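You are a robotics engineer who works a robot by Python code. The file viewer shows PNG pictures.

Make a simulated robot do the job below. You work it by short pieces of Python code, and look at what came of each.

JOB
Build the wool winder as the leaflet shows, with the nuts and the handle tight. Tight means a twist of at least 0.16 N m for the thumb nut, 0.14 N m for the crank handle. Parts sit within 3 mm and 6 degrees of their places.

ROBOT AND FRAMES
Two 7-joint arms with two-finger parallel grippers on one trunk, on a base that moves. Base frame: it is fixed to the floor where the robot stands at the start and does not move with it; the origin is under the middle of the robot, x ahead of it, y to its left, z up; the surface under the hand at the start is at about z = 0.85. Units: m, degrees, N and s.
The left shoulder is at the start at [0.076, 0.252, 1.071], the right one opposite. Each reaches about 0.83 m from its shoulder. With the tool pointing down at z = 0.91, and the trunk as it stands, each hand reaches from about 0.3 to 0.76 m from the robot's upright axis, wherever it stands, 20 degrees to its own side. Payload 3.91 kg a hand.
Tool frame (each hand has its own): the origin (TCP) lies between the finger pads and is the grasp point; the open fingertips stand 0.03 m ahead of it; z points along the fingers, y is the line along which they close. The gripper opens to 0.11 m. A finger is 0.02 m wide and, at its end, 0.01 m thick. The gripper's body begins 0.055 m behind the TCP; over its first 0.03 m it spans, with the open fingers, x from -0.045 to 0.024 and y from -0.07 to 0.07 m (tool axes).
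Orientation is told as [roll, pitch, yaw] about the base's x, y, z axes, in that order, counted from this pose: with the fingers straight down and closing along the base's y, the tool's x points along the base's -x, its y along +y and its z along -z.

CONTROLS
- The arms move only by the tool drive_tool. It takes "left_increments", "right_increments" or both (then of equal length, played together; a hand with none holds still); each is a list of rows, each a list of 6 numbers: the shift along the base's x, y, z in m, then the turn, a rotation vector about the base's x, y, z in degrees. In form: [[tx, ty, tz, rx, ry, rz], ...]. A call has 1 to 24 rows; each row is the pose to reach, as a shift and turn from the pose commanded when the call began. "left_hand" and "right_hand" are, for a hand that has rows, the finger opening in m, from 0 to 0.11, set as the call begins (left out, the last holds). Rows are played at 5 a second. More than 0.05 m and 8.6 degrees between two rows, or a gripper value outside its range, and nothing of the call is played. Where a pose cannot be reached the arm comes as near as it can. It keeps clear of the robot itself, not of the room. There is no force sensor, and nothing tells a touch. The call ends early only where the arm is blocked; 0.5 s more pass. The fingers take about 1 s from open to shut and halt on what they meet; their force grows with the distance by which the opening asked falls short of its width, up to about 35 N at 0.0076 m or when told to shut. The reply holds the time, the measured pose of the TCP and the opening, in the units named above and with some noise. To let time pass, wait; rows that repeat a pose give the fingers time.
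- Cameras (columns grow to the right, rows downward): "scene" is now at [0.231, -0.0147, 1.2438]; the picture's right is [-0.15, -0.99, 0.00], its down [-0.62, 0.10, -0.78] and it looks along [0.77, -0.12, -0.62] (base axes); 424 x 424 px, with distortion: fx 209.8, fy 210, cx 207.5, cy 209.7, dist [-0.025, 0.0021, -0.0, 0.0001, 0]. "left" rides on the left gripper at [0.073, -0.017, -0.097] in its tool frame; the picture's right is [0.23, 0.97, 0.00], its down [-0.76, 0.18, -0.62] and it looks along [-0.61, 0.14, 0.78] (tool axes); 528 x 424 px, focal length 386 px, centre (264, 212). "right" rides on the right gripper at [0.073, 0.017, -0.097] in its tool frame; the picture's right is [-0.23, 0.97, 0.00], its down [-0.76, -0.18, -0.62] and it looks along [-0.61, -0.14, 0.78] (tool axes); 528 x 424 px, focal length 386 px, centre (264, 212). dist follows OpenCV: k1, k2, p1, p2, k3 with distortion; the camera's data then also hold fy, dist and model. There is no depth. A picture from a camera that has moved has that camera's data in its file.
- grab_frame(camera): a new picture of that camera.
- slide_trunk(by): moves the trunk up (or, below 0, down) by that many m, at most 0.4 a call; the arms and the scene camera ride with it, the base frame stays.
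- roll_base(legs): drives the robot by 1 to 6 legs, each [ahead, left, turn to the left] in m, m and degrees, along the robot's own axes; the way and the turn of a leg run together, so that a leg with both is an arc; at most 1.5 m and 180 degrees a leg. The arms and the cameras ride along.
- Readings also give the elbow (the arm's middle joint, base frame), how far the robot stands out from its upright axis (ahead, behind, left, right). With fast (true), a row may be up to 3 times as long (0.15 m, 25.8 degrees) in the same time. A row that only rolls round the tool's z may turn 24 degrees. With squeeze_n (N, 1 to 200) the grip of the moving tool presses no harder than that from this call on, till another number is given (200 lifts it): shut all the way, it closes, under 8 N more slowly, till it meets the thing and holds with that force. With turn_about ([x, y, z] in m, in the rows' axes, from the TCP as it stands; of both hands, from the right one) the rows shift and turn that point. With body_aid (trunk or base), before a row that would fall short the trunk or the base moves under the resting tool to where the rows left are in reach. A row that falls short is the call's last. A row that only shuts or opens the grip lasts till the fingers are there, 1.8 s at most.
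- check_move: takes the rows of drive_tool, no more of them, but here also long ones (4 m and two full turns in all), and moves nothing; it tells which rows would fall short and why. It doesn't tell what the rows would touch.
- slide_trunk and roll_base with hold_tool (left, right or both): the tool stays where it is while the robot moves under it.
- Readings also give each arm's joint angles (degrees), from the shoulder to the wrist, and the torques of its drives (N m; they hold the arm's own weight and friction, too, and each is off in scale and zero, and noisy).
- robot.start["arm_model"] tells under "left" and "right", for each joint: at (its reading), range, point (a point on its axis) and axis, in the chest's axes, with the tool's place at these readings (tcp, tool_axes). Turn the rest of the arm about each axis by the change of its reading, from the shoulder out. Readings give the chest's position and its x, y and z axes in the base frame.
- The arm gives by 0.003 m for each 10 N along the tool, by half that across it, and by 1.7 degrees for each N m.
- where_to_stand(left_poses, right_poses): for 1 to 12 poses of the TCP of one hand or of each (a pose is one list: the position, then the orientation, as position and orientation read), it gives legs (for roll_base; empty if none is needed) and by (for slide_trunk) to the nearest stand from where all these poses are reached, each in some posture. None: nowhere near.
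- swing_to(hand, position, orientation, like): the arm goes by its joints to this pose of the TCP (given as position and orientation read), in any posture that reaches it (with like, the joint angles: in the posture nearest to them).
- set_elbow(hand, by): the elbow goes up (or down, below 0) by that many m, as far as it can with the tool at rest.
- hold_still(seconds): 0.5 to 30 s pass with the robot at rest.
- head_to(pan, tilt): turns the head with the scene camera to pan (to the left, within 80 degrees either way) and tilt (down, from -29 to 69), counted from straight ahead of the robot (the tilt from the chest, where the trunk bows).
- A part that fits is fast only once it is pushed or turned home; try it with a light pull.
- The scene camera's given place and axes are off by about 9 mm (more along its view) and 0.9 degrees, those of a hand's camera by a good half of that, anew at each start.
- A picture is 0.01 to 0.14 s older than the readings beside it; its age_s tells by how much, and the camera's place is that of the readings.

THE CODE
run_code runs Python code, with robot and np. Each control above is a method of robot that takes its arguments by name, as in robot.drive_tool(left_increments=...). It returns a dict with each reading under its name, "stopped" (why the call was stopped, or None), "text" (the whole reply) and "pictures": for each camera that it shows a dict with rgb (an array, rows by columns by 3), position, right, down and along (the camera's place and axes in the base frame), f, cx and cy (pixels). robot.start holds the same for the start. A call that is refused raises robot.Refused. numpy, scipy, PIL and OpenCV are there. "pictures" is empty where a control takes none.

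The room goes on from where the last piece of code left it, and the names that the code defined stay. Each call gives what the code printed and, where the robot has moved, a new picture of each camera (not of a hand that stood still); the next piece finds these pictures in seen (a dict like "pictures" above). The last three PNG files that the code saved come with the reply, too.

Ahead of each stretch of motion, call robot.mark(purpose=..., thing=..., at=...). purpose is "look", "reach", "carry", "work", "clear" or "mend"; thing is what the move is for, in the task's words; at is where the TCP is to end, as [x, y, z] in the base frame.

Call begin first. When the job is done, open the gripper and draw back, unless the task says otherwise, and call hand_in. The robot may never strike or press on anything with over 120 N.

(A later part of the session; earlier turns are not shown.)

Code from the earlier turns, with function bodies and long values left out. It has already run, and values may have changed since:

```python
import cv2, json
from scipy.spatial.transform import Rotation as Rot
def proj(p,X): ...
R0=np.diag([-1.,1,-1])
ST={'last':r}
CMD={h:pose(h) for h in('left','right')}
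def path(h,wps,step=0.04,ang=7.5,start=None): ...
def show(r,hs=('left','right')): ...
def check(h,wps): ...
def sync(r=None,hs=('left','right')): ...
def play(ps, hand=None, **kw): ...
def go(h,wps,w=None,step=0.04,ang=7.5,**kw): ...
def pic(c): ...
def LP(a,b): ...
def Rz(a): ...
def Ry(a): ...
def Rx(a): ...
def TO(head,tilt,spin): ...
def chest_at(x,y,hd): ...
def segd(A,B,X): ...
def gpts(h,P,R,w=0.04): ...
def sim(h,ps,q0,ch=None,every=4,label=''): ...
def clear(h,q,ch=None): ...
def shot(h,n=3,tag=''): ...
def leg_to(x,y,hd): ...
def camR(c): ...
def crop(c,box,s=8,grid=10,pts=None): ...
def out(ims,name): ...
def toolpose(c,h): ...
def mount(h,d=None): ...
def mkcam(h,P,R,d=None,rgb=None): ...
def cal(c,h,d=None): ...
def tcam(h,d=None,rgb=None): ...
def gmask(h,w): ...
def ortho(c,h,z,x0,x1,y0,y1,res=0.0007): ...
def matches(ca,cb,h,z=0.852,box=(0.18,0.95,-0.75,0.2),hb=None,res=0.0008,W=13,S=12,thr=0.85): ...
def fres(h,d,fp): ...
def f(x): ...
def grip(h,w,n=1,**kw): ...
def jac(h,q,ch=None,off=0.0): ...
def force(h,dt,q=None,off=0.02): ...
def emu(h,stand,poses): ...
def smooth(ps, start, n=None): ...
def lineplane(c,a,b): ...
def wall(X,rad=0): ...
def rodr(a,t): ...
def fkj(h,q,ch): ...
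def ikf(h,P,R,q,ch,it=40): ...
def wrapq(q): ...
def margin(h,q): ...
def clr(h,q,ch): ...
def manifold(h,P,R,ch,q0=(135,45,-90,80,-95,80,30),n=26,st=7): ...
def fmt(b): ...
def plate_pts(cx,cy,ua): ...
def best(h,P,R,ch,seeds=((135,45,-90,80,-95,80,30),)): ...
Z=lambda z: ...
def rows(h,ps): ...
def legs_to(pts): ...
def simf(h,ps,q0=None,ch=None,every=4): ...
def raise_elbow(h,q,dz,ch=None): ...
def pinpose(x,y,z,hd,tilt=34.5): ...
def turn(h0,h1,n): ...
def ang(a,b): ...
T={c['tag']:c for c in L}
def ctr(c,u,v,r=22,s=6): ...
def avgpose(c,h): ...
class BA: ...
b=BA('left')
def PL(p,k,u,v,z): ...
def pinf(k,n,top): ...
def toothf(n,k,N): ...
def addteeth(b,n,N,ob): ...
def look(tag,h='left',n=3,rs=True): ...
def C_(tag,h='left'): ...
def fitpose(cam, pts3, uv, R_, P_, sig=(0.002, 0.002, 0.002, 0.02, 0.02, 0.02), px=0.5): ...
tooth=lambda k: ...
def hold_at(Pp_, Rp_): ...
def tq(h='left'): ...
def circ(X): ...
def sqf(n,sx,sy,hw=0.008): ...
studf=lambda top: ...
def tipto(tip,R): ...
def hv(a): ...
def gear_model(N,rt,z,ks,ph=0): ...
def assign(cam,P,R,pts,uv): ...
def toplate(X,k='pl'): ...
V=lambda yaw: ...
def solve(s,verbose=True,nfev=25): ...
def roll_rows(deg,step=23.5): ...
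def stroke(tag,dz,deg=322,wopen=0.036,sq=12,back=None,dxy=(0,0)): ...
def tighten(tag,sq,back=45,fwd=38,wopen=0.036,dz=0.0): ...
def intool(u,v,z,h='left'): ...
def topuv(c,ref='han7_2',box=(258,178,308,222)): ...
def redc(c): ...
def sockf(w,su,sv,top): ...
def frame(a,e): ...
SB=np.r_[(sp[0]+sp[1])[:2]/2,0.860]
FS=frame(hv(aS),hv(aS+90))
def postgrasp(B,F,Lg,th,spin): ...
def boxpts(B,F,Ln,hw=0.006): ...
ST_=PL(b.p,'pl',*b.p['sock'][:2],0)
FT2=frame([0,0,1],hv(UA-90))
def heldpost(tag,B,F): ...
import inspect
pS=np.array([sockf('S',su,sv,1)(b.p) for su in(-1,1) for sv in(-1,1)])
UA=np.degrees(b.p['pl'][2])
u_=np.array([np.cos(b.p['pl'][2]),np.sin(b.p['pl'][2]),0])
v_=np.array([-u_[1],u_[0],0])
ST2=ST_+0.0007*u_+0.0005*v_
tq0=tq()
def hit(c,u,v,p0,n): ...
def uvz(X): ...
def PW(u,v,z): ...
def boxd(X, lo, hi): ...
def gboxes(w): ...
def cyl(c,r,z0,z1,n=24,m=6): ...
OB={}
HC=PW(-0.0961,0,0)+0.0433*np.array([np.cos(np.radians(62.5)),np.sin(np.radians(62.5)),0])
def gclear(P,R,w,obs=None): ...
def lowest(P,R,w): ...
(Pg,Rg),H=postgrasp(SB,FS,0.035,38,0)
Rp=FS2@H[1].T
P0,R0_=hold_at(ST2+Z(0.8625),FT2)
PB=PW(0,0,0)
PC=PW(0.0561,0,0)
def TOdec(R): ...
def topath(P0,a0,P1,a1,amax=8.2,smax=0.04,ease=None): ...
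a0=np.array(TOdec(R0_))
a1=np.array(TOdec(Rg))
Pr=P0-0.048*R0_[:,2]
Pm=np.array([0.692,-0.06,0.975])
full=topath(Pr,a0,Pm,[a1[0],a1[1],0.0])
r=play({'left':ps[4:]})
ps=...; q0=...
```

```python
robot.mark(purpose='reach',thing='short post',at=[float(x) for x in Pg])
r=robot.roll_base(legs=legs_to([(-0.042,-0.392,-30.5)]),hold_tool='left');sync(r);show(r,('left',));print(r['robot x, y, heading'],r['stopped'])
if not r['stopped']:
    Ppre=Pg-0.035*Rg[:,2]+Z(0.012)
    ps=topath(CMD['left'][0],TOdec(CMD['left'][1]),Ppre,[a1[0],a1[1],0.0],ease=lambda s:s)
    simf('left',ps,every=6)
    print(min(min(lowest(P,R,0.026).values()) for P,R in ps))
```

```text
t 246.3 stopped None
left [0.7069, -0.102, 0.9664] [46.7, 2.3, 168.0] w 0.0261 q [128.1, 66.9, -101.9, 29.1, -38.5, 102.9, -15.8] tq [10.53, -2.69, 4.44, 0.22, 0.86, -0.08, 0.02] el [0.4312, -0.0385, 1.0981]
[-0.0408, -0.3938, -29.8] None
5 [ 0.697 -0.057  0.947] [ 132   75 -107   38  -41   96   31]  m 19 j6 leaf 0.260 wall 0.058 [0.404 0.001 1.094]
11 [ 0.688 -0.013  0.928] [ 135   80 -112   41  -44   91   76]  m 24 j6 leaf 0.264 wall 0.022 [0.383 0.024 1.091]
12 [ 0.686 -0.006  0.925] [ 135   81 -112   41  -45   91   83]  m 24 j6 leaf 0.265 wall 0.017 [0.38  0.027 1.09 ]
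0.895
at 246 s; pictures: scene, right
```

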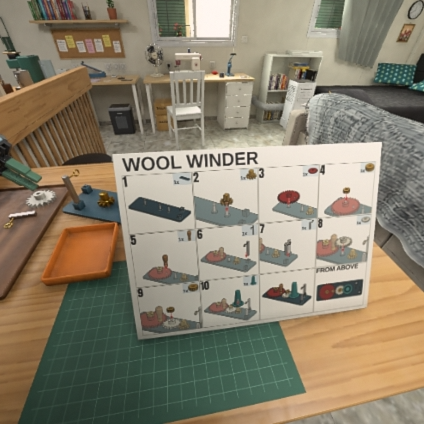

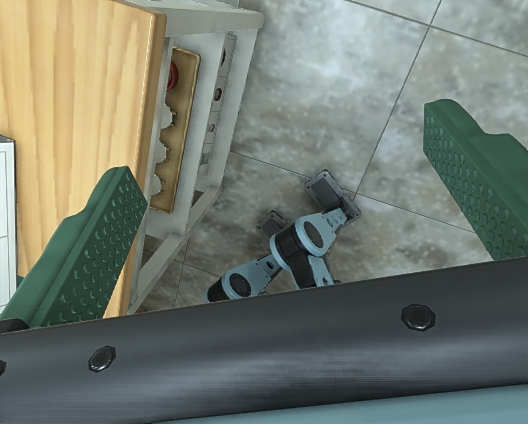

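```python
for Ppre in (Pg+Z(0.04),Pg+Z(0.03),Pg+Z(0.03)+[0,0.005,0],Pg+Z(0.022)):
    cc=mkcam('left',Ppre,Rg);print(Ppre.round(3),proj(cc,boxpts(SB,FS,0.065)).round().tolist())
    ps=topath(CMD['left'][0],TOdec(CMD['left'][1]),Ppre,[a1[0],a1[1],0.0]);simf('left',ps,every=30)
    print(min(min(lowest(P,R,0.026).values()) for P,R in ps))
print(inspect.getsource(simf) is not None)
print(b.obs[-6:])
```

```text
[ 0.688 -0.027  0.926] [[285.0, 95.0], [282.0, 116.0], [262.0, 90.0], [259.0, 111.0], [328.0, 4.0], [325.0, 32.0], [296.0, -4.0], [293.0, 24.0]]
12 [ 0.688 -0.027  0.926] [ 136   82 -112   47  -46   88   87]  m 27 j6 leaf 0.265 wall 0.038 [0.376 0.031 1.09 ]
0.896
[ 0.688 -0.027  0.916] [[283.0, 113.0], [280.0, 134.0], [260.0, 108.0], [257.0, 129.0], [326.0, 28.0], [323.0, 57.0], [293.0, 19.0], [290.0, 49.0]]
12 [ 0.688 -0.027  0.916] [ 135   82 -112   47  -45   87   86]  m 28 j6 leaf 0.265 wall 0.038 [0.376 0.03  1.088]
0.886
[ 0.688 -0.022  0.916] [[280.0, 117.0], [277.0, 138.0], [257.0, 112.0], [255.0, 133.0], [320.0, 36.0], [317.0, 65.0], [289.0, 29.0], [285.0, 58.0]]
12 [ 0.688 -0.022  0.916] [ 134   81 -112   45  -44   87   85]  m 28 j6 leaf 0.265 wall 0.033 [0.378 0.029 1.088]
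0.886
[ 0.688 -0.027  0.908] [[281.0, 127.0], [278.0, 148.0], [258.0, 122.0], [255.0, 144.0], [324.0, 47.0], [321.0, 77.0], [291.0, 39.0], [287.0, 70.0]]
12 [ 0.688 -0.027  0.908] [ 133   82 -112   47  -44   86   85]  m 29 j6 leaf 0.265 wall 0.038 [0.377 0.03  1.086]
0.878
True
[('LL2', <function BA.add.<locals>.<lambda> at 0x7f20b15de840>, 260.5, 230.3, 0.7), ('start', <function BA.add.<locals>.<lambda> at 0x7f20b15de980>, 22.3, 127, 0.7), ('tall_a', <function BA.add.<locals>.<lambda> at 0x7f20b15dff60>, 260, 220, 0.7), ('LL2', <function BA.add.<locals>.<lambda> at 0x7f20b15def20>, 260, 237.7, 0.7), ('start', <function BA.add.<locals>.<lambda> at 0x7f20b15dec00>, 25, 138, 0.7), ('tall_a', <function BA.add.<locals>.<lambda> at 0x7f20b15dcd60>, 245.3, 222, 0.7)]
at 246 s; pictures: none, as the robot has not moved
```

```python
Ppre=Pg+Z(0.03)
WG=np.array([0.752,-0.066,0]);OW={'wg':np.r_[cyl(WG,0.04,0.856,0.867,48,3),cyl(WG,0.015,0.867,0.882)]}
ps=topath(CMD['left'][0],TOdec(CMD['left'][1]),Ppre,[a1[0],a1[1],0.0])
print([gclear(P,R,0.026,OW)['wg'][1] for P,R in ps],gclear(Pg,Rg,0.024,OW))
robot.mark(purpose='reach',thing='short post',at=[float(x) for x in Pg])
r=play({'left':ps},{'left':0.023});show(r,('left',))
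look('sh1');c=C_('sh1')
out([crop(c,(140,0,440,200),4,grid=20,pts=proj(c,boxpts(SB,FS,0.065)))],'a.png')
```

```text
[np.float64(57.1), np.float64(52.9), np.float64(50.0), np.float64(46.7), np.float64(44.4), np.float64(43.1), np.float64(42.6), np.float64(39.8), np.float64(33.5), np.float64(29.0), np.float64(27.4), np.float64(24.9), np.float64(21.3)] {'wg': ('tip+', np.float64(2.7))}
t 249.3 stopped None
left [0.6893, -0.0251, 0.9155] [-0.2, -38.0, -85.4] w 0.0231 q [130.2, 81.4, -106.6, 45.6, -45.6, 87.4, 86.2] tq [7.31, -3.75, 6.56, -0.23, 0.76, -0.15, 0.04] el [0.3794, 0.0303, 1.0859]
sh1 at [ 0.6894 -0.0267  0.9159] minus cmd mm [1.4 0.5 0.3] deg [-0.12  0.1   0.03] w 0.0231
at 249 s; pictures: scene, left, a.png
```

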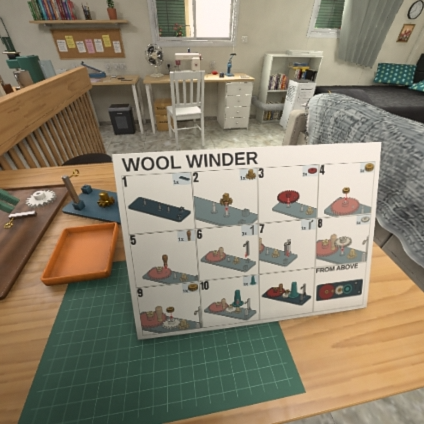

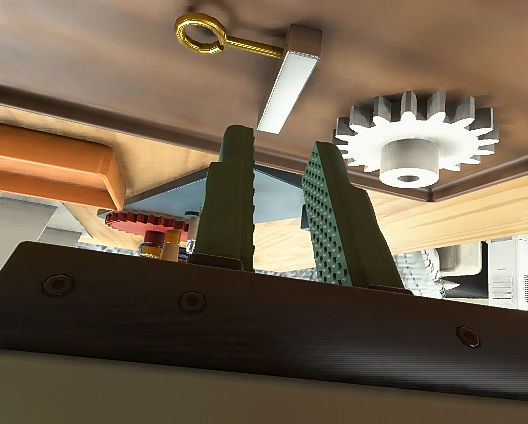

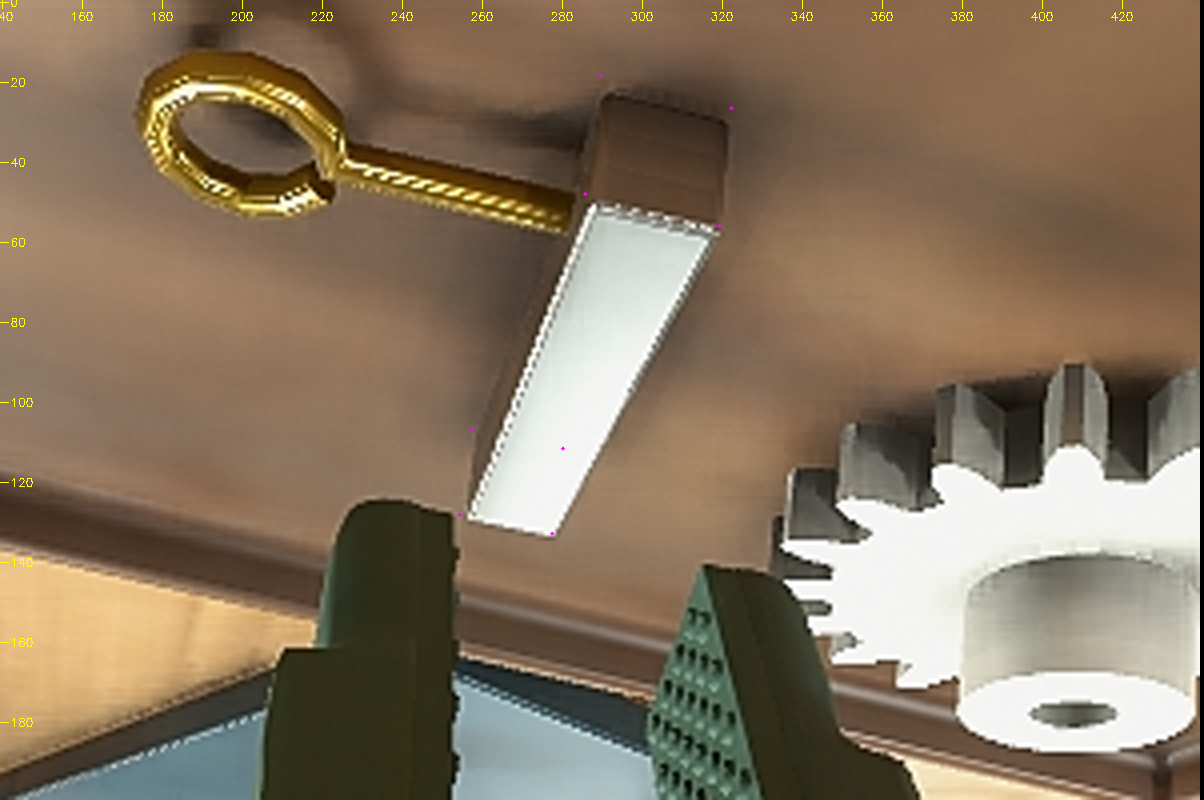

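```python
robot.mark(purpose='reach',thing='short post',at=[float(x) for x in Pg])
tq0=tq()
r=go('left',[(Pg+Z(0.008),Rg,0.012),(Pg+Z(0.0005),Rg,0.005)])
print(force('left',tq()-tq0).round(1))
look('sh2',rs=False)
r=grip('left',0.0,squeeze_n=200);print(r['left_width'])
look('sh3',rs=False)
out([crop(C_(t),(140,20,400,220),3,grid=20,pts=proj(C_(t),boxpts(SB,FS,0.065))) for t in('sh2','sh3')],'a.png')
```

```text
[-0.1  0.9  0.6]
sh2 at [ 0.6862 -0.0282  0.8858] minus cmd mm [-1.7 -1.1 -0.3] deg [-0.15  0.05 -0.08] w 0.0231
0.0109
sh3 at [ 0.6862 -0.0283  0.8858] minus cmd mm [-1.8 -1.2 -0.3] deg [-0.16  0.05 -0.08] w 0.0109
at 251 s; pictures: scene, left, a.png
```

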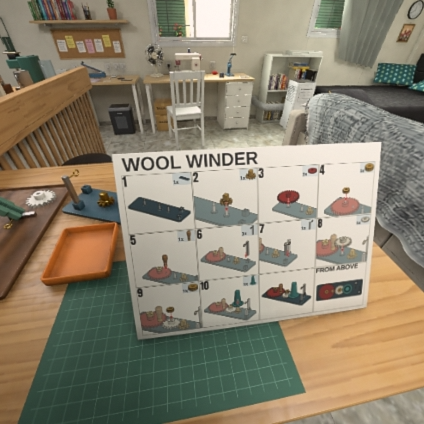

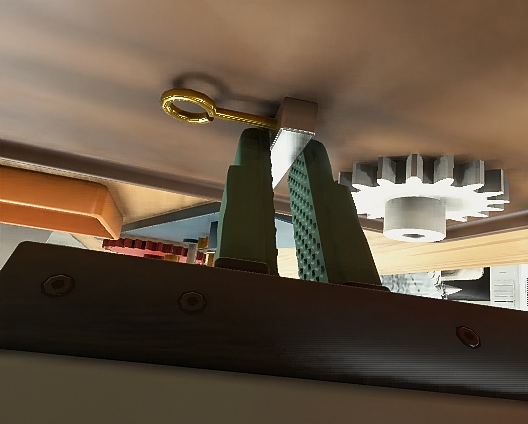

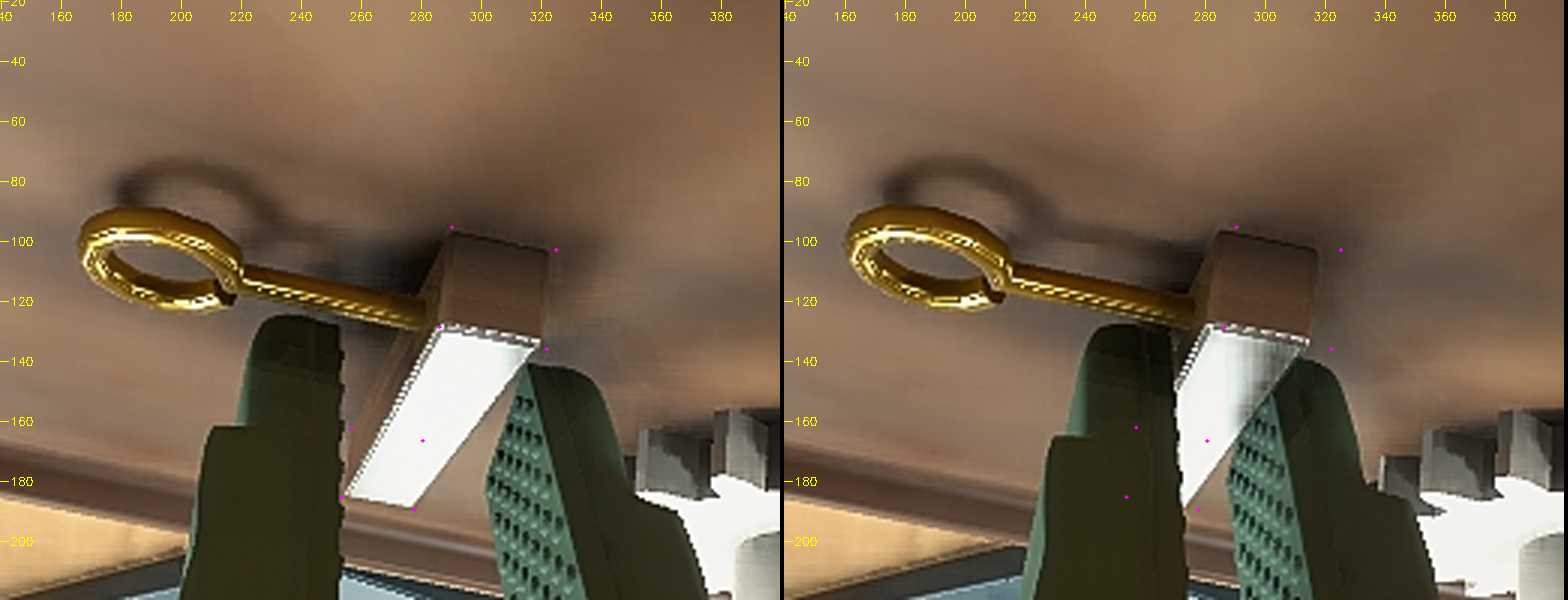

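```python
HELD=heldpost('sh3',SB,FS);print(HELD)
OB['eye']=np.r_[np.array([PW(0.1217+s*.002,0.001+.010*np.cos(a),0.957+.010*np.sin(a)) for a in np.linspace(0,6.28,24) for s in(-1,1)]),np.array([PW(0.1217+s*.002,v,0.957+t*.002) for v in np.linspace(0.01,0.03,8) for s in(-1,1) for t in(-1,1)])]
OB['tall']=np.array([PW(0.1207+su*.0075,0.0364+sv*.0075,z) for su in(-1,0,1) for sv in(-1,0,1) for z in np.linspace(0.885,0.9675,30)])
FS2=np.stack([v_,np.cross([0,0,1],v_),[0,0,1.]],1);print(FS2)
SS_=PW(b.p['sock'][2],b.p['sock'][3],0)
Pa,Ra=hold_at(SS_+Z(0.945)-0.003*v_,FS2);Pb,Rb=hold_at(SS_+Z(0.902)-0.002*v_,FS2)
Pl=CMD['left'][0]+Z(0.035)
ae=[TOdec(Ra)[0]+180,-TOdec(Ra)[1],0.0];print(TOdec(Ra),np.abs(TO(*ae)-Ra).max())
def arc(P0,P1,h): return lambda s:None
ps=path('left',[(Pl,Rg,0.02)])
mid=topath(Pl,a1,Pa,ae)
mid=[(P+Z(0.035*np.sin(np.pi*(i+1)/len(mid))),R) for i,(P,R) in enumerate(mid)]
ps+=mid+path('left',[(Pb,Rb,0.02)],start=(Pa,Ra))
simf('left',ps,every=3)
for P,R in ps:
    g=gclear(P,R,0.012);k=min(g,key=lambda k:g[k][1]);B=P+R@HELD[0];print(P.round(3),k,g[k],'foot',uvz(B).round(3))
print(check('left',ps[:24]))
```

```text
(array([-0.0253,  0.    ,  0.0527]), array([[ 0.    , -0.6178,  0.7864],
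       [-1.    , -0.    ,  0.    ],
       [ 0.    , -0.7864, -0.6178]]))
[[-0.9143 -0.4051  0.    ]
 [ 0.4051 -0.9143  0.    ]
 [ 0.      0.      1.    ]]
(np.float64(66.09955533612113), np.float64(51.84781498130323), np.float64(-180.0)) 2.220446049250313e-16
2 [ 0.694 -0.044  0.937] [ 135   80 -105   50  -57   90   92]  m 25 j6 leaf 0.264 wall 0.074 [0.384 0.022 1.095]
5 [ 0.714 -0.094  0.977] [ 143   70 -108   56  -78   96  101]  m 19 j6 leaf 0.259 wall 0.151 [ 0.414 -0.017  1.126]
8 [ 0.733 -0.144  0.999] [ 146   59 -113   59  -93   99  105]  m 16 j6 leaf 0.221 wall 0.209 [ 0.441 -0.07   1.151]
11 [ 0.753 -0.194  1.002] [ 144   48 -120   62 -106   99  108]  m 16 j6 leaf 0.142 wall 0.268 [ 0.46  -0.128  1.162]
14 [ 0.766 -0.227  0.983] [ 140   41 -125   63 -115   98  113]  m 17 j6 leaf 0.094 wall 0.306 [ 0.471 -0.17   1.153]
16 [ 0.765 -0.227  0.954] [ 138   41 -125   63 -115   97  115]  m 18 j6 leaf 0.095 wall 0.304 [ 0.473 -0.171  1.14 ]
[ 0.688 -0.027  0.904] tall ('tip-', np.float64(136.3)) foot [0.229 0.089 0.878]
[ 0.688 -0.027  0.921] tall ('tip-', np.float64(136.3)) foot [0.229 0.089 0.895]
[ 0.694 -0.044  0.937] tall ('tip-', np.float64(122.1)) foot [0.219 0.08  0.904]
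[ 0.701 -0.06   0.951] tall ('tip-', np.float64(108.6)) foot [0.21  0.071 0.913]
[ 0.707 -0.077  0.965] tall ('tip-', np.float64(95.8)) foot [0.202 0.062 0.921]
[ 0.714 -0.094  0.977] tall ('tip-', np.float64(83.6)) foot [0.194 0.052 0.928]
[ 0.72  -0.11   0.987] tall ('tip-', np.float64(72.2)) foot [0.188 0.043 0.934]
[ 0.727 -0.127  0.994] tall ('tip-', np.float64(61.0)) foot [0.182 0.033 0.939]
[ 0.733 -0.144  0.999] tall ('tip-', np.float64(52.1)) foot [0.176 0.022 0.942]
[ 0.74  -0.16   1.002] tall ('tip-', np.float64(43.6)) foot [0.171 0.012 0.944]
[ 0.746 -0.177  1.003] tall ('tip-', np.float64(37.6)) foot [ 0.166 -0.     0.945]
[ 0.753 -0.194  1.002] eye ('tip-', np.float64(30.8)) foot [ 0.161 -0.012  0.945]
[ 0.759 -0.21   1.   ] eye ('tip-', np.float64(23.5)) foot [ 0.156 -0.025  0.945]
[ 0.766 -0.227  0.997] eye ('tip-', np.float64(23.1)) foot [ 0.15  -0.039  0.945]
[ 0.766 -0.227  0.983] eye ('fin-', np.float64(15.2)) foot [ 0.15  -0.038  0.931]
[ 0.765 -0.227  0.969] eye ('fin-', np.float64(8.1)) foot [ 0.15  -0.038  0.916]
[ 0.765 -0.227  0.954] eye ('fin-', np.float64(7.2)) foot [ 0.15  -0.038  0.902]
every row is in reach
at 251 s; pictures: scene
```

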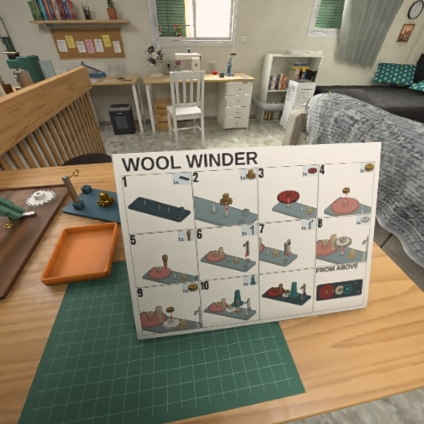

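```python
robot.mark(purpose='carry',thing='short post',at=[float(x) for x in hold_at(SS_+Z(0.8635),FS2)[0]])
r=play({'left':ps[:14]+path('left',[(*hold_at(SS_+Z(0.925)-0.002*v_,FS2),0.02)],start=ps[13])});show(r,('left',))
look('sh4');c=C_('sh4');Pt,Rt=CMD['left'];B=Pt+Rt@HELD[0];F=Rt@HELD[1];print(uvz(B),F)
pT=np.array([sockf('T',su,sv,1)(b.p) for su in(-1,1) for sv in(-1,1)])
out([crop(c,(0,0,528,424),2,grid=50,pts=proj(c,np.r_[boxpts(B,F,0.065),pS,pT,boxpts(PW(0.1204,0.0361,0.8637),FT2,0.104)[4:],OB['eye'][::4]]))],'a.png')
```

```text
t 254.9 stopped None
left [0.763, -0.2268, 0.9787] [-0.3, 51.8, -114.3] w 0.0108 q [140.5, 40.9, -127.0, 63.6, -113.3, 97.3, 113.8] tq [17.18, -3.15, 5.82, -2.49, -0.59, 0.23, -0.01] el [0.4697, -0.1676, 1.1586]
sh4 at [ 0.7631 -0.227   0.9779] minus cmd mm [-2.  -0.4  0.5] deg [-0.03  0.2  -0.22] w 0.0108
[ 0.1488 -0.036   0.9255] [[-0.9127 -0.4086  0.0036]
 [ 0.4086 -0.9127  0.0005]
 [ 0.0031  0.0019  1.    ]]
at 255 s; pictures: scene, left, a.png
```

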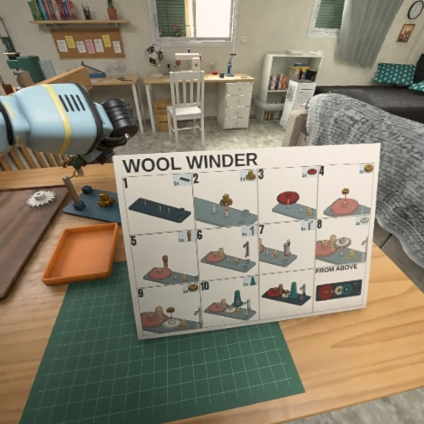

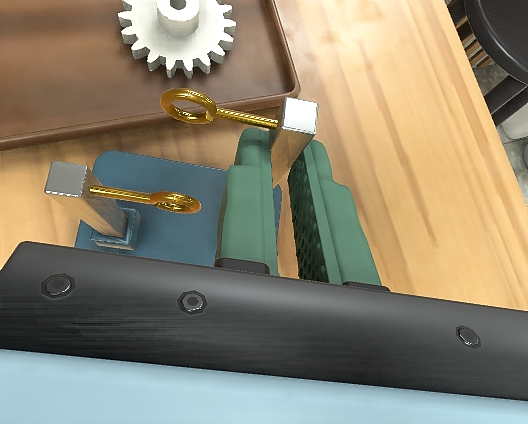

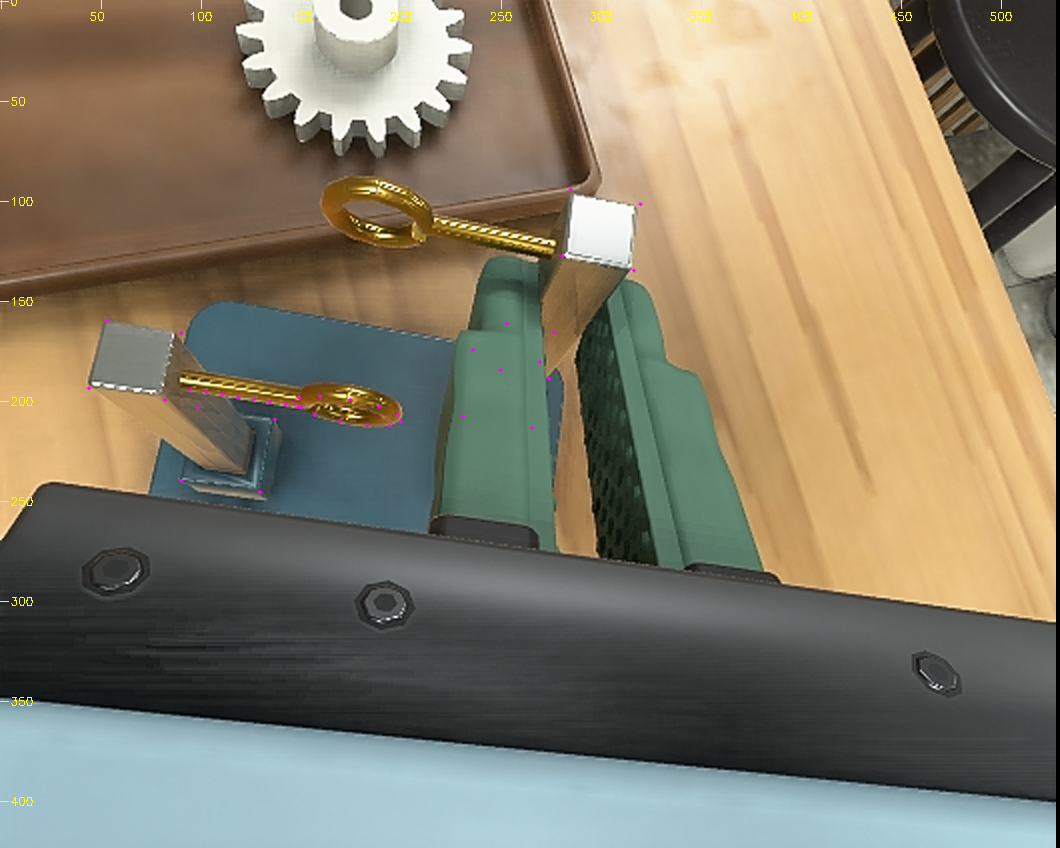

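```python
pTb=np.array([sockf('T',su,sv,0)(b.p) for su in(-1,1) for sv in(-1,1)])
print(proj(c,pT),proj(c,pTb))
out([crop(c,(80,195,150,255),12,pts=proj(c,np.r_[pT,pTb]))],'a.png')
# where is socket S relative to T, from the three pictures that show both or S
out([crop(C_('tall_out'),(85,120,160,195),8,pts=proj(C_('tall_out'),pS)),crop(C_('tall_out'),(230,100,300,175),8,pts=proj(C_('tall_out'),np.r_[pT,pTb]))],'b.png')
print(proj(C_('tall_out'),pS),proj(C_('tall_out'),pT))
```

```text
[[129.3334 245.2471]
 [ 90.0006 239.7083]
 [136.7606 208.9746]
 [ 98.4371 203.0282]] [[134.6716 249.8014]
 [ 98.9414 244.8221]
 [141.345  216.5798]
 [106.4501 211.258 ]]
[[105.2144 128.0608]
 [145.201  135.6647]
 [ 95.8441 163.8835]
 [137.1638 171.1427]] [[247.5106 106.653 ]
 [281.9795 113.8907]
 [242.8874 138.6118]
 [278.3518 145.5819]]
at 255 s; pictures: a.png, b.png
```

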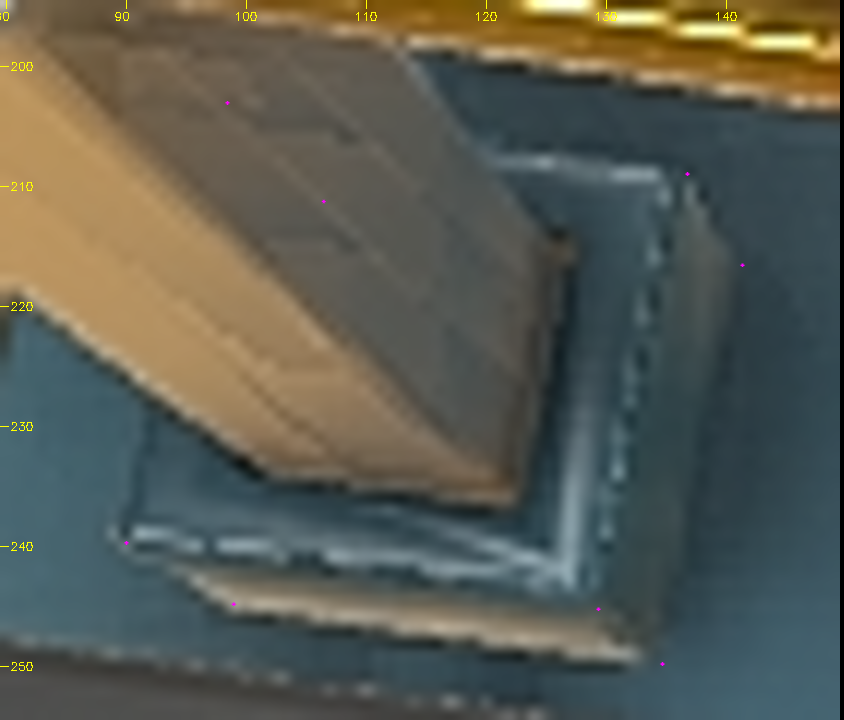

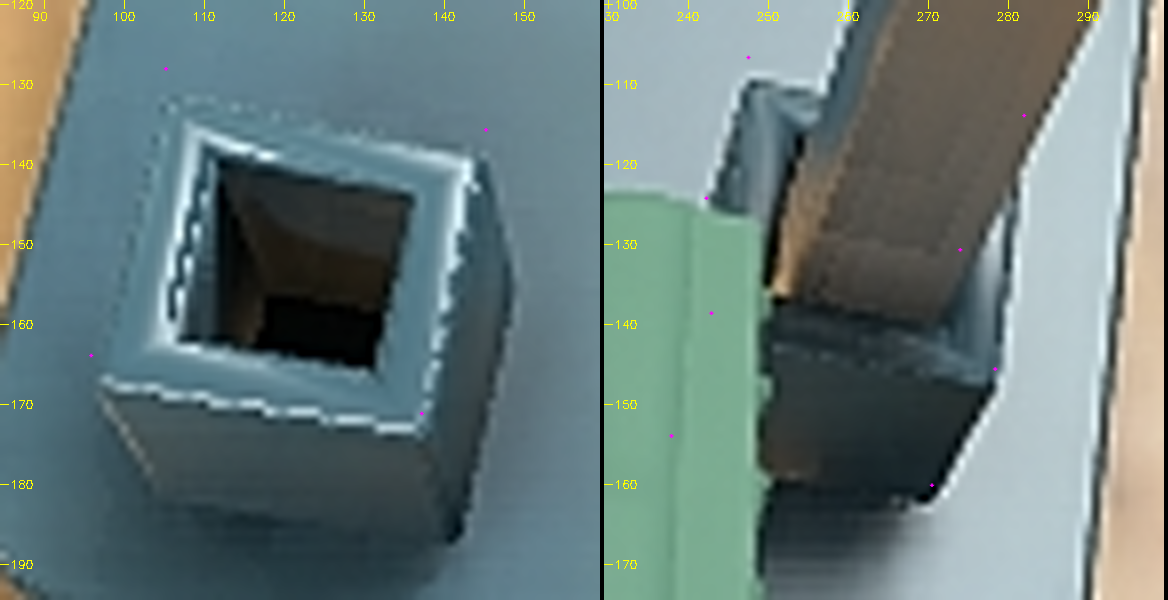

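```python
SS2=SS_+0.0004*u_+0.0003*v_
tq0=tq()
r=go('left',[(*hold_at(SS2+Z(0.905)-0.0007*v_,FS2),0.012),(*hold_at(SS2+Z(0.889),FS2),0.008),(*hold_at(SS2+Z(0.877),FS2),0.003)])
print(r['stopped'],tq(),force('left',tq()-tq0).round(1))
look('sh5',rs=False);c=C_('sh5');Pt,Rt=T['sh5']['avg'];B=Pt+Rt@HELD[0];F=Rt@HELD[1];print(uvz(B))
out([crop(c,(0,0,528,424),2,grid=50,pts=proj(c,np.r_[boxpts(B,F,0.065),pS,pT,boxpts(PW(0.1204,0.0361,0.8637),FT2,0.104)[4:]]))],'a.png')
```

```text
None [17.07 -2.64  5.67 -3.02 -0.71  0.2   0.03] [ 0.9  1.  -0.3]
sh5 at [ 0.7644 -0.2249  0.9284] minus cmd mm [ 1.3  0.4 -1. ] deg [-0.15 -0.29 -0.19] w 0.0108
[ 0.1513 -0.0367  0.876 ]
at 257 s; pictures: scene, left, a.png
```

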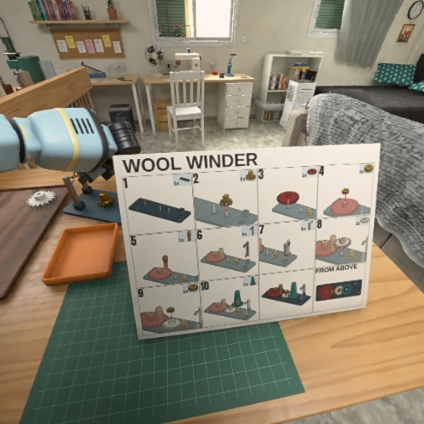

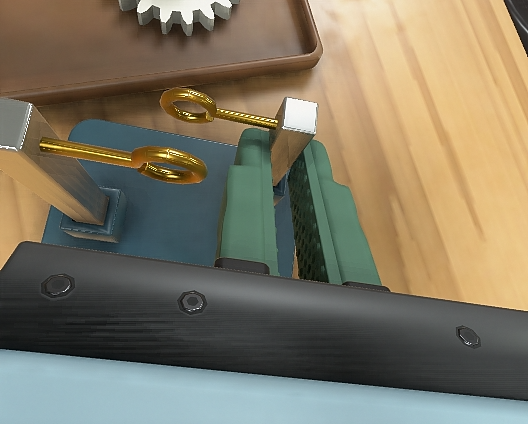

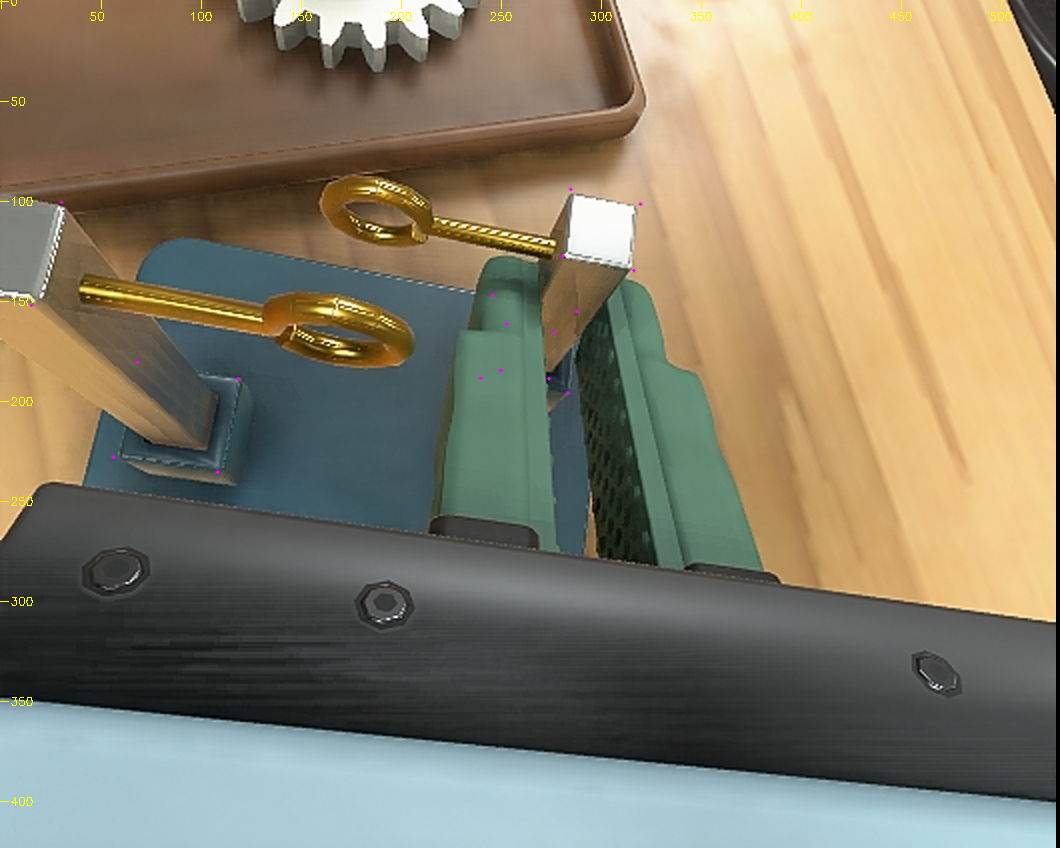

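```python
robot.mark(purpose='work',thing='short post',at=[float(x) for x in hold_at(SS2+Z(0.8635),FS2)[0]])
r=go('left',[(*hold_at(SS2+Z(0.851),FS2),0.004)])
print(r['stopped'],tq(),force('left',tq()-tq0).round(1))
look('sh6',rs=False);c=C_('sh6');Pt,Rt=T['sh6']['avg'];B=Pt+Rt@HELD[0];F=Rt@HELD[1];print(uvz(B))
out([crop(c,(0,0,528,424),2,grid=50,pts=proj(c,np.r_[boxpts(B,F,0.065),pS,pT,boxpts(PW(0.1204,0.0361,0.8637),FT2,0.104)[4:]]))],'a.png')
```

```text
None [ 5.32 -1.28  2.94  1.11  2.94 -1.79  0.06] [  0.4  -0.2 -23.6]
sh6 at [ 0.7631 -0.2257  0.9135] minus cmd mm [ 0.  -0.4 10.1] deg [ 0.91 -1.35 -0.07] w 0.0108
[ 0.1514 -0.0363  0.8618]
at 259 s; pictures: scene, left, a.png
```

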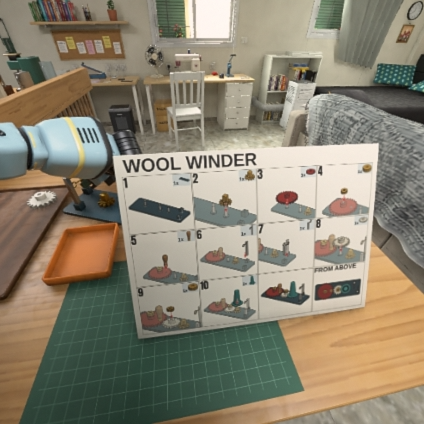

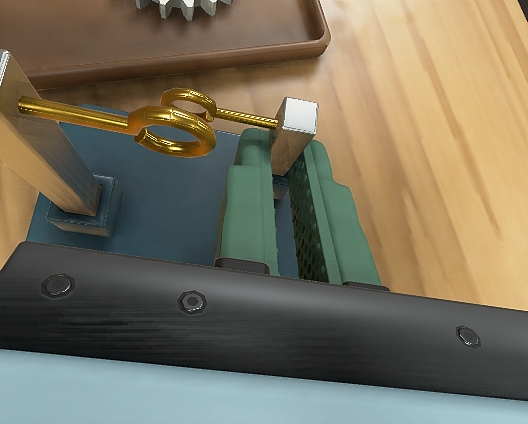

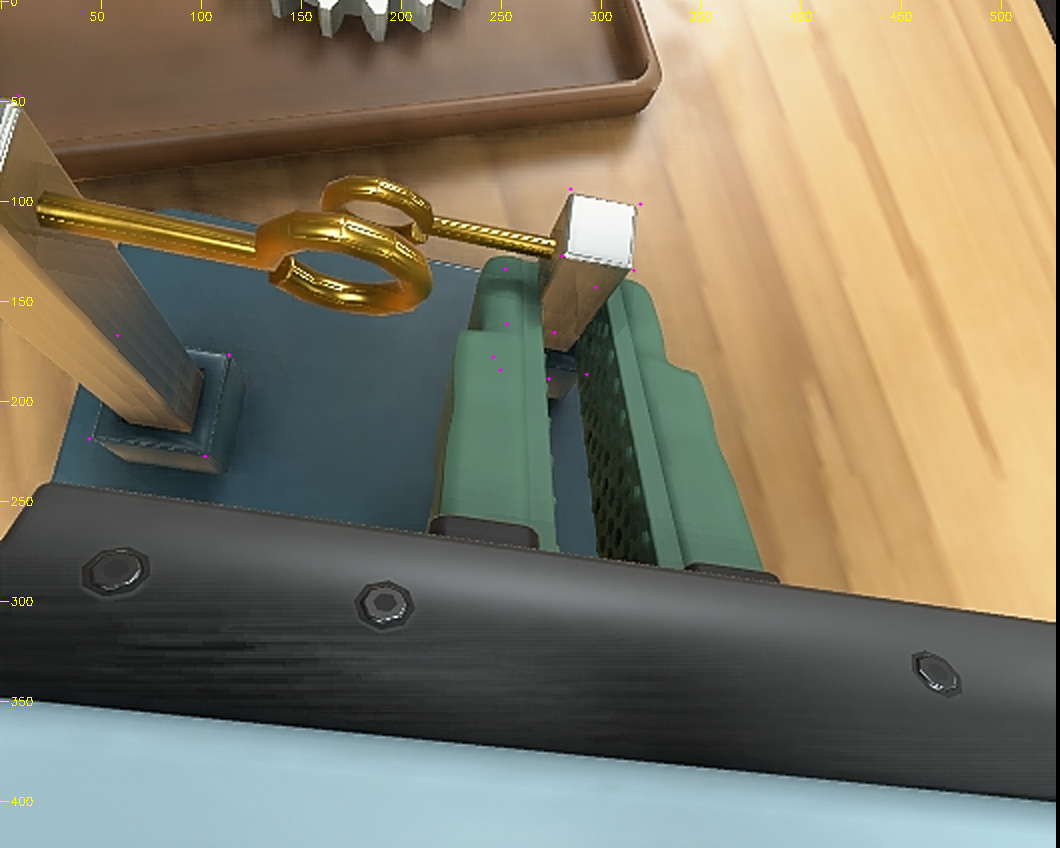

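```python
print(list(T.keys()))
def rect(c,cen,z,half,res=0.0002,ax=None):
    # top view, right = +u, up = +v
    e1,e2=ax or (u_,v_);n=int(2*half/res);g=(np.arange(n)-n/2+.5)*res
    X=np.r_[cen[:2],z]+g[None,:,None]*e1-g[:,None,None]*e2
    uv=proj(c,X.reshape(-1,3)).reshape(n,n,2).astype(np.float32)
    return cv2.remap(c['rgb'],uv[...,0],uv[...,1],cv2.INTER_CUBIC)
PA=PW(-0.0961,0,0)
vis=[]
for t in T:
    if 'avg' not in T[t]: continue
    try: c=C_(t)
    except Exception: continue
    p=proj(c,[PW(-0.036,0,0.878),PW(0.036,0,0.878)]);d=(PW(-0.036,0,0.878)-c['position'])
    if d@c['along']>0 and 0<p[0,0]<528 and 0<p[0,1]<250: vis.append((t,p.round().tolist(),round(float(np.linalg.norm(d)),3)))
print(vis[-25:])
```

```text
['start', 'LL2', 'tray', 'toplate0', 'plate1', 'plate2', 'plate3', 'plate4', 'plate5', 'plate6', 'plate7', 'plate8', 'plate9', 'plate10', 'plate11', 'plate12', 'plate13', 'P1', 'P2', 'pin0', 'pin1', 'pin2', 'pin3', 'pin4', 'pin5', 'pin6', 'pin7', 'pin8', 'pin9', 'pinion_on', 'red0', 'red1', 'red2', 'red3', 'red4', 'red5', 'red_on', 'nutA0', 'nutA1', 'nutA2', 'nutA3', 'nutA4', 'nutA5', 'nutA6', 'nutA7_0', 'nutA7_1', 'nutA7_2', 'nutA8_0', 'nutA8_1', 'nutA9a', 'nutA9b', 'nutA_on', 'han0', 'han1', 'han2', 'han3', 'han4', 'han5', 'han6', 'han7_0', 'han7_1', 'han7_2', 'han8_s', 'han8_0', 'han8_1', 'han8_2', 'han9', 'han10', 'han11', 'tall_a', 'tall0', 'tall1', 'tall2', 'tall3', 'tall4', 'tall5', 'tall6', 'tall7', 'tall8', 'tall9', 'tall10', 'tall_out', 'sh0', 'sh1', 'sh2', 'sh3', 'sh4', 'sh5', 'sh6']
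[('nutA6', [[413.0, 112.0], [586.0, 91.0]], 0.186), ('nutA7_0', [[418.0, 117.0], [594.0, 96.0]], 0.183), ('nutA7_1', [[417.0, 116.0], [594.0, 93.0]], 0.182), ('nutA7_2', [[419.0, 118.0], [597.0, 97.0]], 0.18), ('nutA8_0', [[414.0, 116.0], [588.0, 95.0]], 0.183), ('nutA8_1', [[417.0, 114.0], [593.0, 93.0]], 0.182), ('nutA9a', [[368.0, 199.0], [453.0, 259.0]], 0.201), ('nutA9b', [[415.0, 133.0], [576.0, 132.0]], 0.186), ('nutA_on', [[390.0, 98.0], [525.0, 96.0]], 0.223), ('han3', [[294.0, 60.0], [415.0, -59.0]], 0.216), ('han4', [[299.0, 84.0], [435.0, -45.0]], 0.194), ('han5', [[299.0, 84.0], [435.0, -45.0]], 0.194), ('han6', [[308.0, 101.0], [459.0, 82.0]], 0.197), ('han7_0', [[310.0, 103.0], [459.0, 94.0]], 0.196), ('han7_1', [[310.0, 109.0], [458.0, 100.0]], 0.196), ('han7_2', [[309.0, 106.0], [459.0, 96.0]], 0.194), ('han8_s', [[296.0, 83.0], [433.0, -54.0]], 0.188), ('han8_0', [[260.0, 77.0], [191.0, -118.0]], 0.187), ('han8_1', [[239.0, 108.0], [83.0, 86.0]], 0.192), ('han8_2', [[261.0, 136.0], [188.0, 223.0]], 0.2), ('han9', [[272.0, 136.0], [236.0, 235.0]], 0.201), ('han10', [[268.0, 137.0], [234.0, 236.0]], 0.203), ('han11', [[261.0, 104.0], [233.0, 196.0]], 0.244), ('sh0', [[394.0, 42.0], [361.0, 26.0]], 0.388), ('sh1', [[178.0, 230.0], [211.0, 225.0]], 0.459)]
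at 259 s; pictures: none, as the robot has not moved
```

```python
def mk(im,half,res,pts,cen):
    im=im.copy();n=im.shape[0]
    for X in np.atleast_2d(pts):
        d=X-cen;cv2.circle(im,(int((n/2+d@u_/res)*4),int((n/2-d@v_/res)*4)),5,(255,0,255),-1,cv2.LINE_AA,2)
    return im
def teeth(cen,r,ph,n): return np.array([cen+r*np.array([np.cos(a),np.sin(a),0]) for a in np.radians(ph+360/n*np.arange(n))])
res=0.0002
out([mk(rect(C_('han11'),PB,0.878,0.09,res),0.09,res,np.r_[teeth(PA,0.0631,62.5,30),teeth(PC,0.0235,-78.5,10),[PB]],PB)],'a.png')
out([mk(rect(C_(t),PC,0.878,0.035,0.00014),0.035,0.00014,teeth(PC,0.0235,-78.5,10),PC) for t in('tall3','tall_out','sh0')],'b.png')
out([mk(rect(C_(t),WG,0.8648,0.05,0.0002),0.05,0.0002,[WG],WG) for t in('sh4','sh0','sh1')],'c.png')
```

```text
at 259 s; pictures: a.png, b.png, c.png
```

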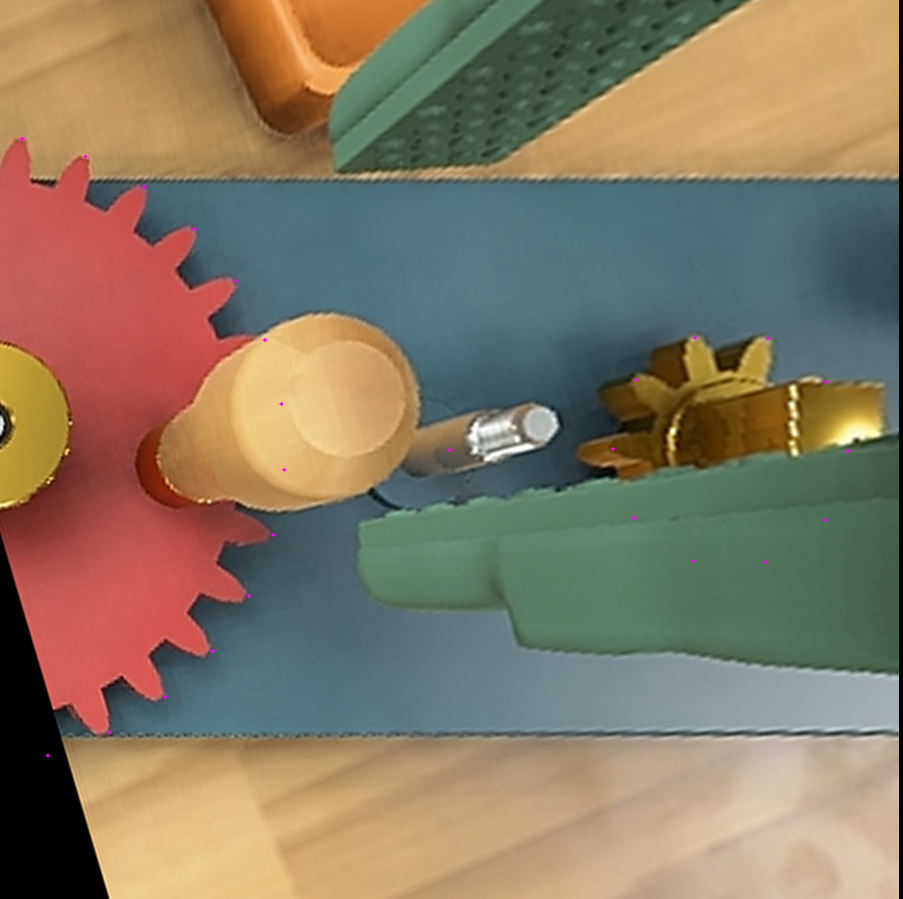

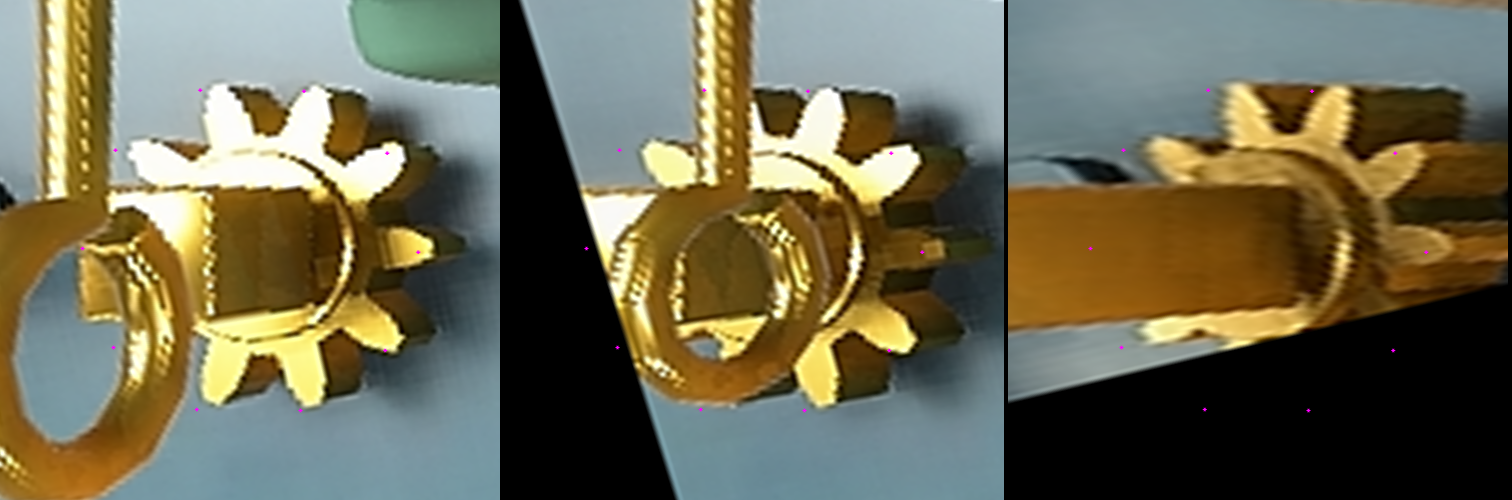

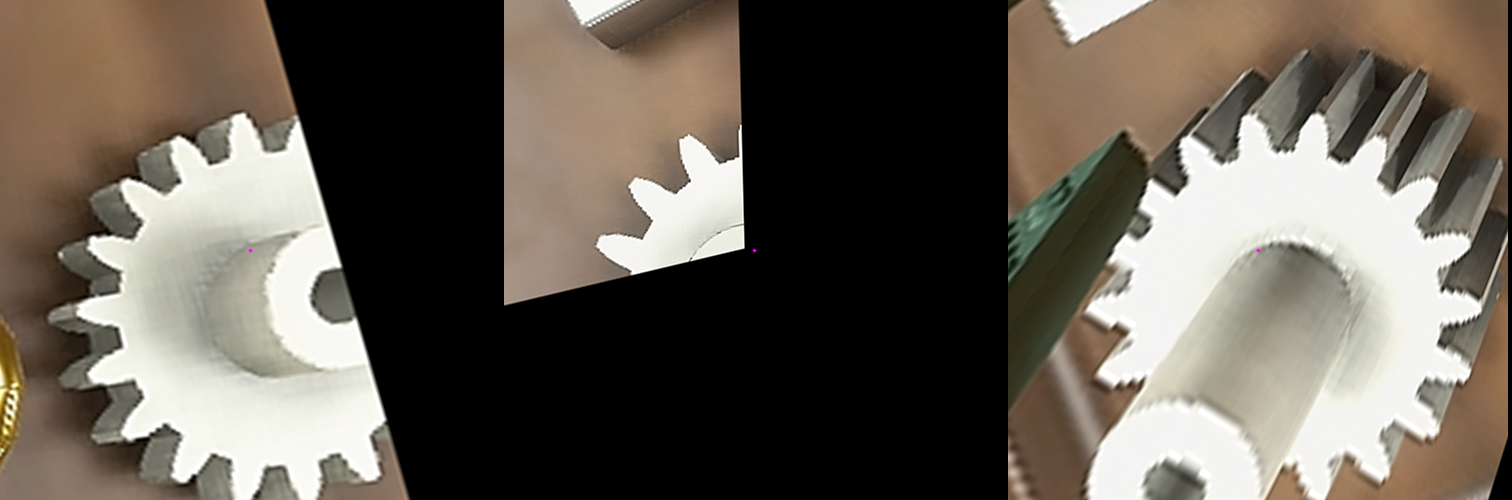

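```python
OB['short']=np.r_[np.array([PW(0.1505+su*.006,-0.0356+sv*.006,z) for su in(-1,0,1) for sv in(-1,0,1) for z in np.linspace(0.885,0.928,15)]),
   np.array([PW(0.1505+s*.002,v,0.918+t*.002) for v in np.linspace(-0.03,-0.01,8) for s in(-1,1) for t in(-1,1)]),cyl(PW(0.1505,0,0),0.01,0.908,0.928,12,3)]
P0,R0_=hold_at(SS2+Z(0.8605),FS2);a0=np.array(TOdec(R0_));print(a0,uvz(HC))
Pr=P0-0.03*R0_[:,2]
Pn=PW(-0.053,-0.0405,0.963);Rn=V(UA+180)
mid=topath(Pr,a0,Pn+Z(0.006),[UA,0,a0[2]],amax=7.5,smax=0.035);print(np.abs(mid[-1][1]-Rn).max())
n=len(mid);mid=[(P+Z(0.03*np.sin(np.pi*((i+1)/n)**0.8))-0.003*v_*np.sin(np.pi*(i+1)/n),R) for i,(P,R) in enumerate(mid)]
ps=[(P0,R0_)]*2+path('left',[(Pr,R0_,0.015)],start=(P0,R0_))+mid+[(Pn,Rn)]
for P,R in ps:
    g=gclear(P,R,0.02);ks=sorted(g,key=lambda k:g[k][1])[:2];print(uvz(P).round(3),[(k,g[k][0],float(g[k][1])) for k in ks])
simf('left',ps,every=3)
```

```text
[  66.0996   51.8478 -180.    ] [-0.0529 -0.0027  0.    ]
3.3306690738754696e-16
[ 0.125 -0.035  0.913] [('short', 'tip+', 3.7), ('pinion', 'body', 8.0)]
[ 0.125 -0.035  0.913] [('short', 'tip+', 3.7), ('pinion', 'body', 8.0)]
[ 0.113 -0.035  0.922] [('short', 'tip+', 4.3), ('eye', 'fin-', 15.0)]
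[ 0.101 -0.035  0.931] [('short', 'tip+', 14.2), ('eye', 'fin-', 15.5)]
[ 0.079 -0.037  0.955] [('eye', 'tip-', 18.8), ('pinion', 'tip-', 37.3)]
[ 0.057 -0.039  0.97 ] [('pinion', 'tip-', 37.6), ('eye', 'tip-', 38.1)]
[ 0.035 -0.04   0.978] [('pinion', 'tip-', 45.1), ('pinB', 'tip-', 56.1)]
[ 0.013 -0.041  0.98 ] [('pinB', 'tip-', 45.5), ('crank', 'fin-', 52.5)]
[-0.009 -0.041  0.979] [('crank', 'tip-', 31.3), ('pinB', 'tip-', 43.2)]
[-0.031 -0.041  0.974] [('crank', 'tip-', 10.0), ('pinB', 'tip-', 43.7)]
[-0.053 -0.041  0.969] [('crank', 'tip-', 3.9), ('nutA', 'tip-', 39.4)]
[-0.053 -0.041  0.963] [('crank', 'tip-', 3.9), ('nutA', 'tip-', 34.8)]
2 [ 0.758 -0.236  0.922] [ 134   40 -126   63 -114   95  119]  m 20 j6 leaf 0.090 wall 0.309 [ 0.475 -0.179  1.129]
5 [ 0.739 -0.289  0.97 ] [ 139   39 -118   63 -103   98  115]  m 17 j6 leaf 0.075 wall 0.317 [ 0.471 -0.182  1.154]
8 [ 0.714 -0.35   0.979] [ 137   40 -108   60  -89   96  114]  m 19 j6 leaf 0.081 wall 0.318 [ 0.471 -0.182  1.154]
11 [ 0.696 -0.39   0.963] [ 134   41 -102   61  -80   92  115]  m 23 j6 leaf 0.082 wall 0.309 [ 0.473 -0.177  1.138]
at 259 s; pictures: none, as the robot has not moved
```

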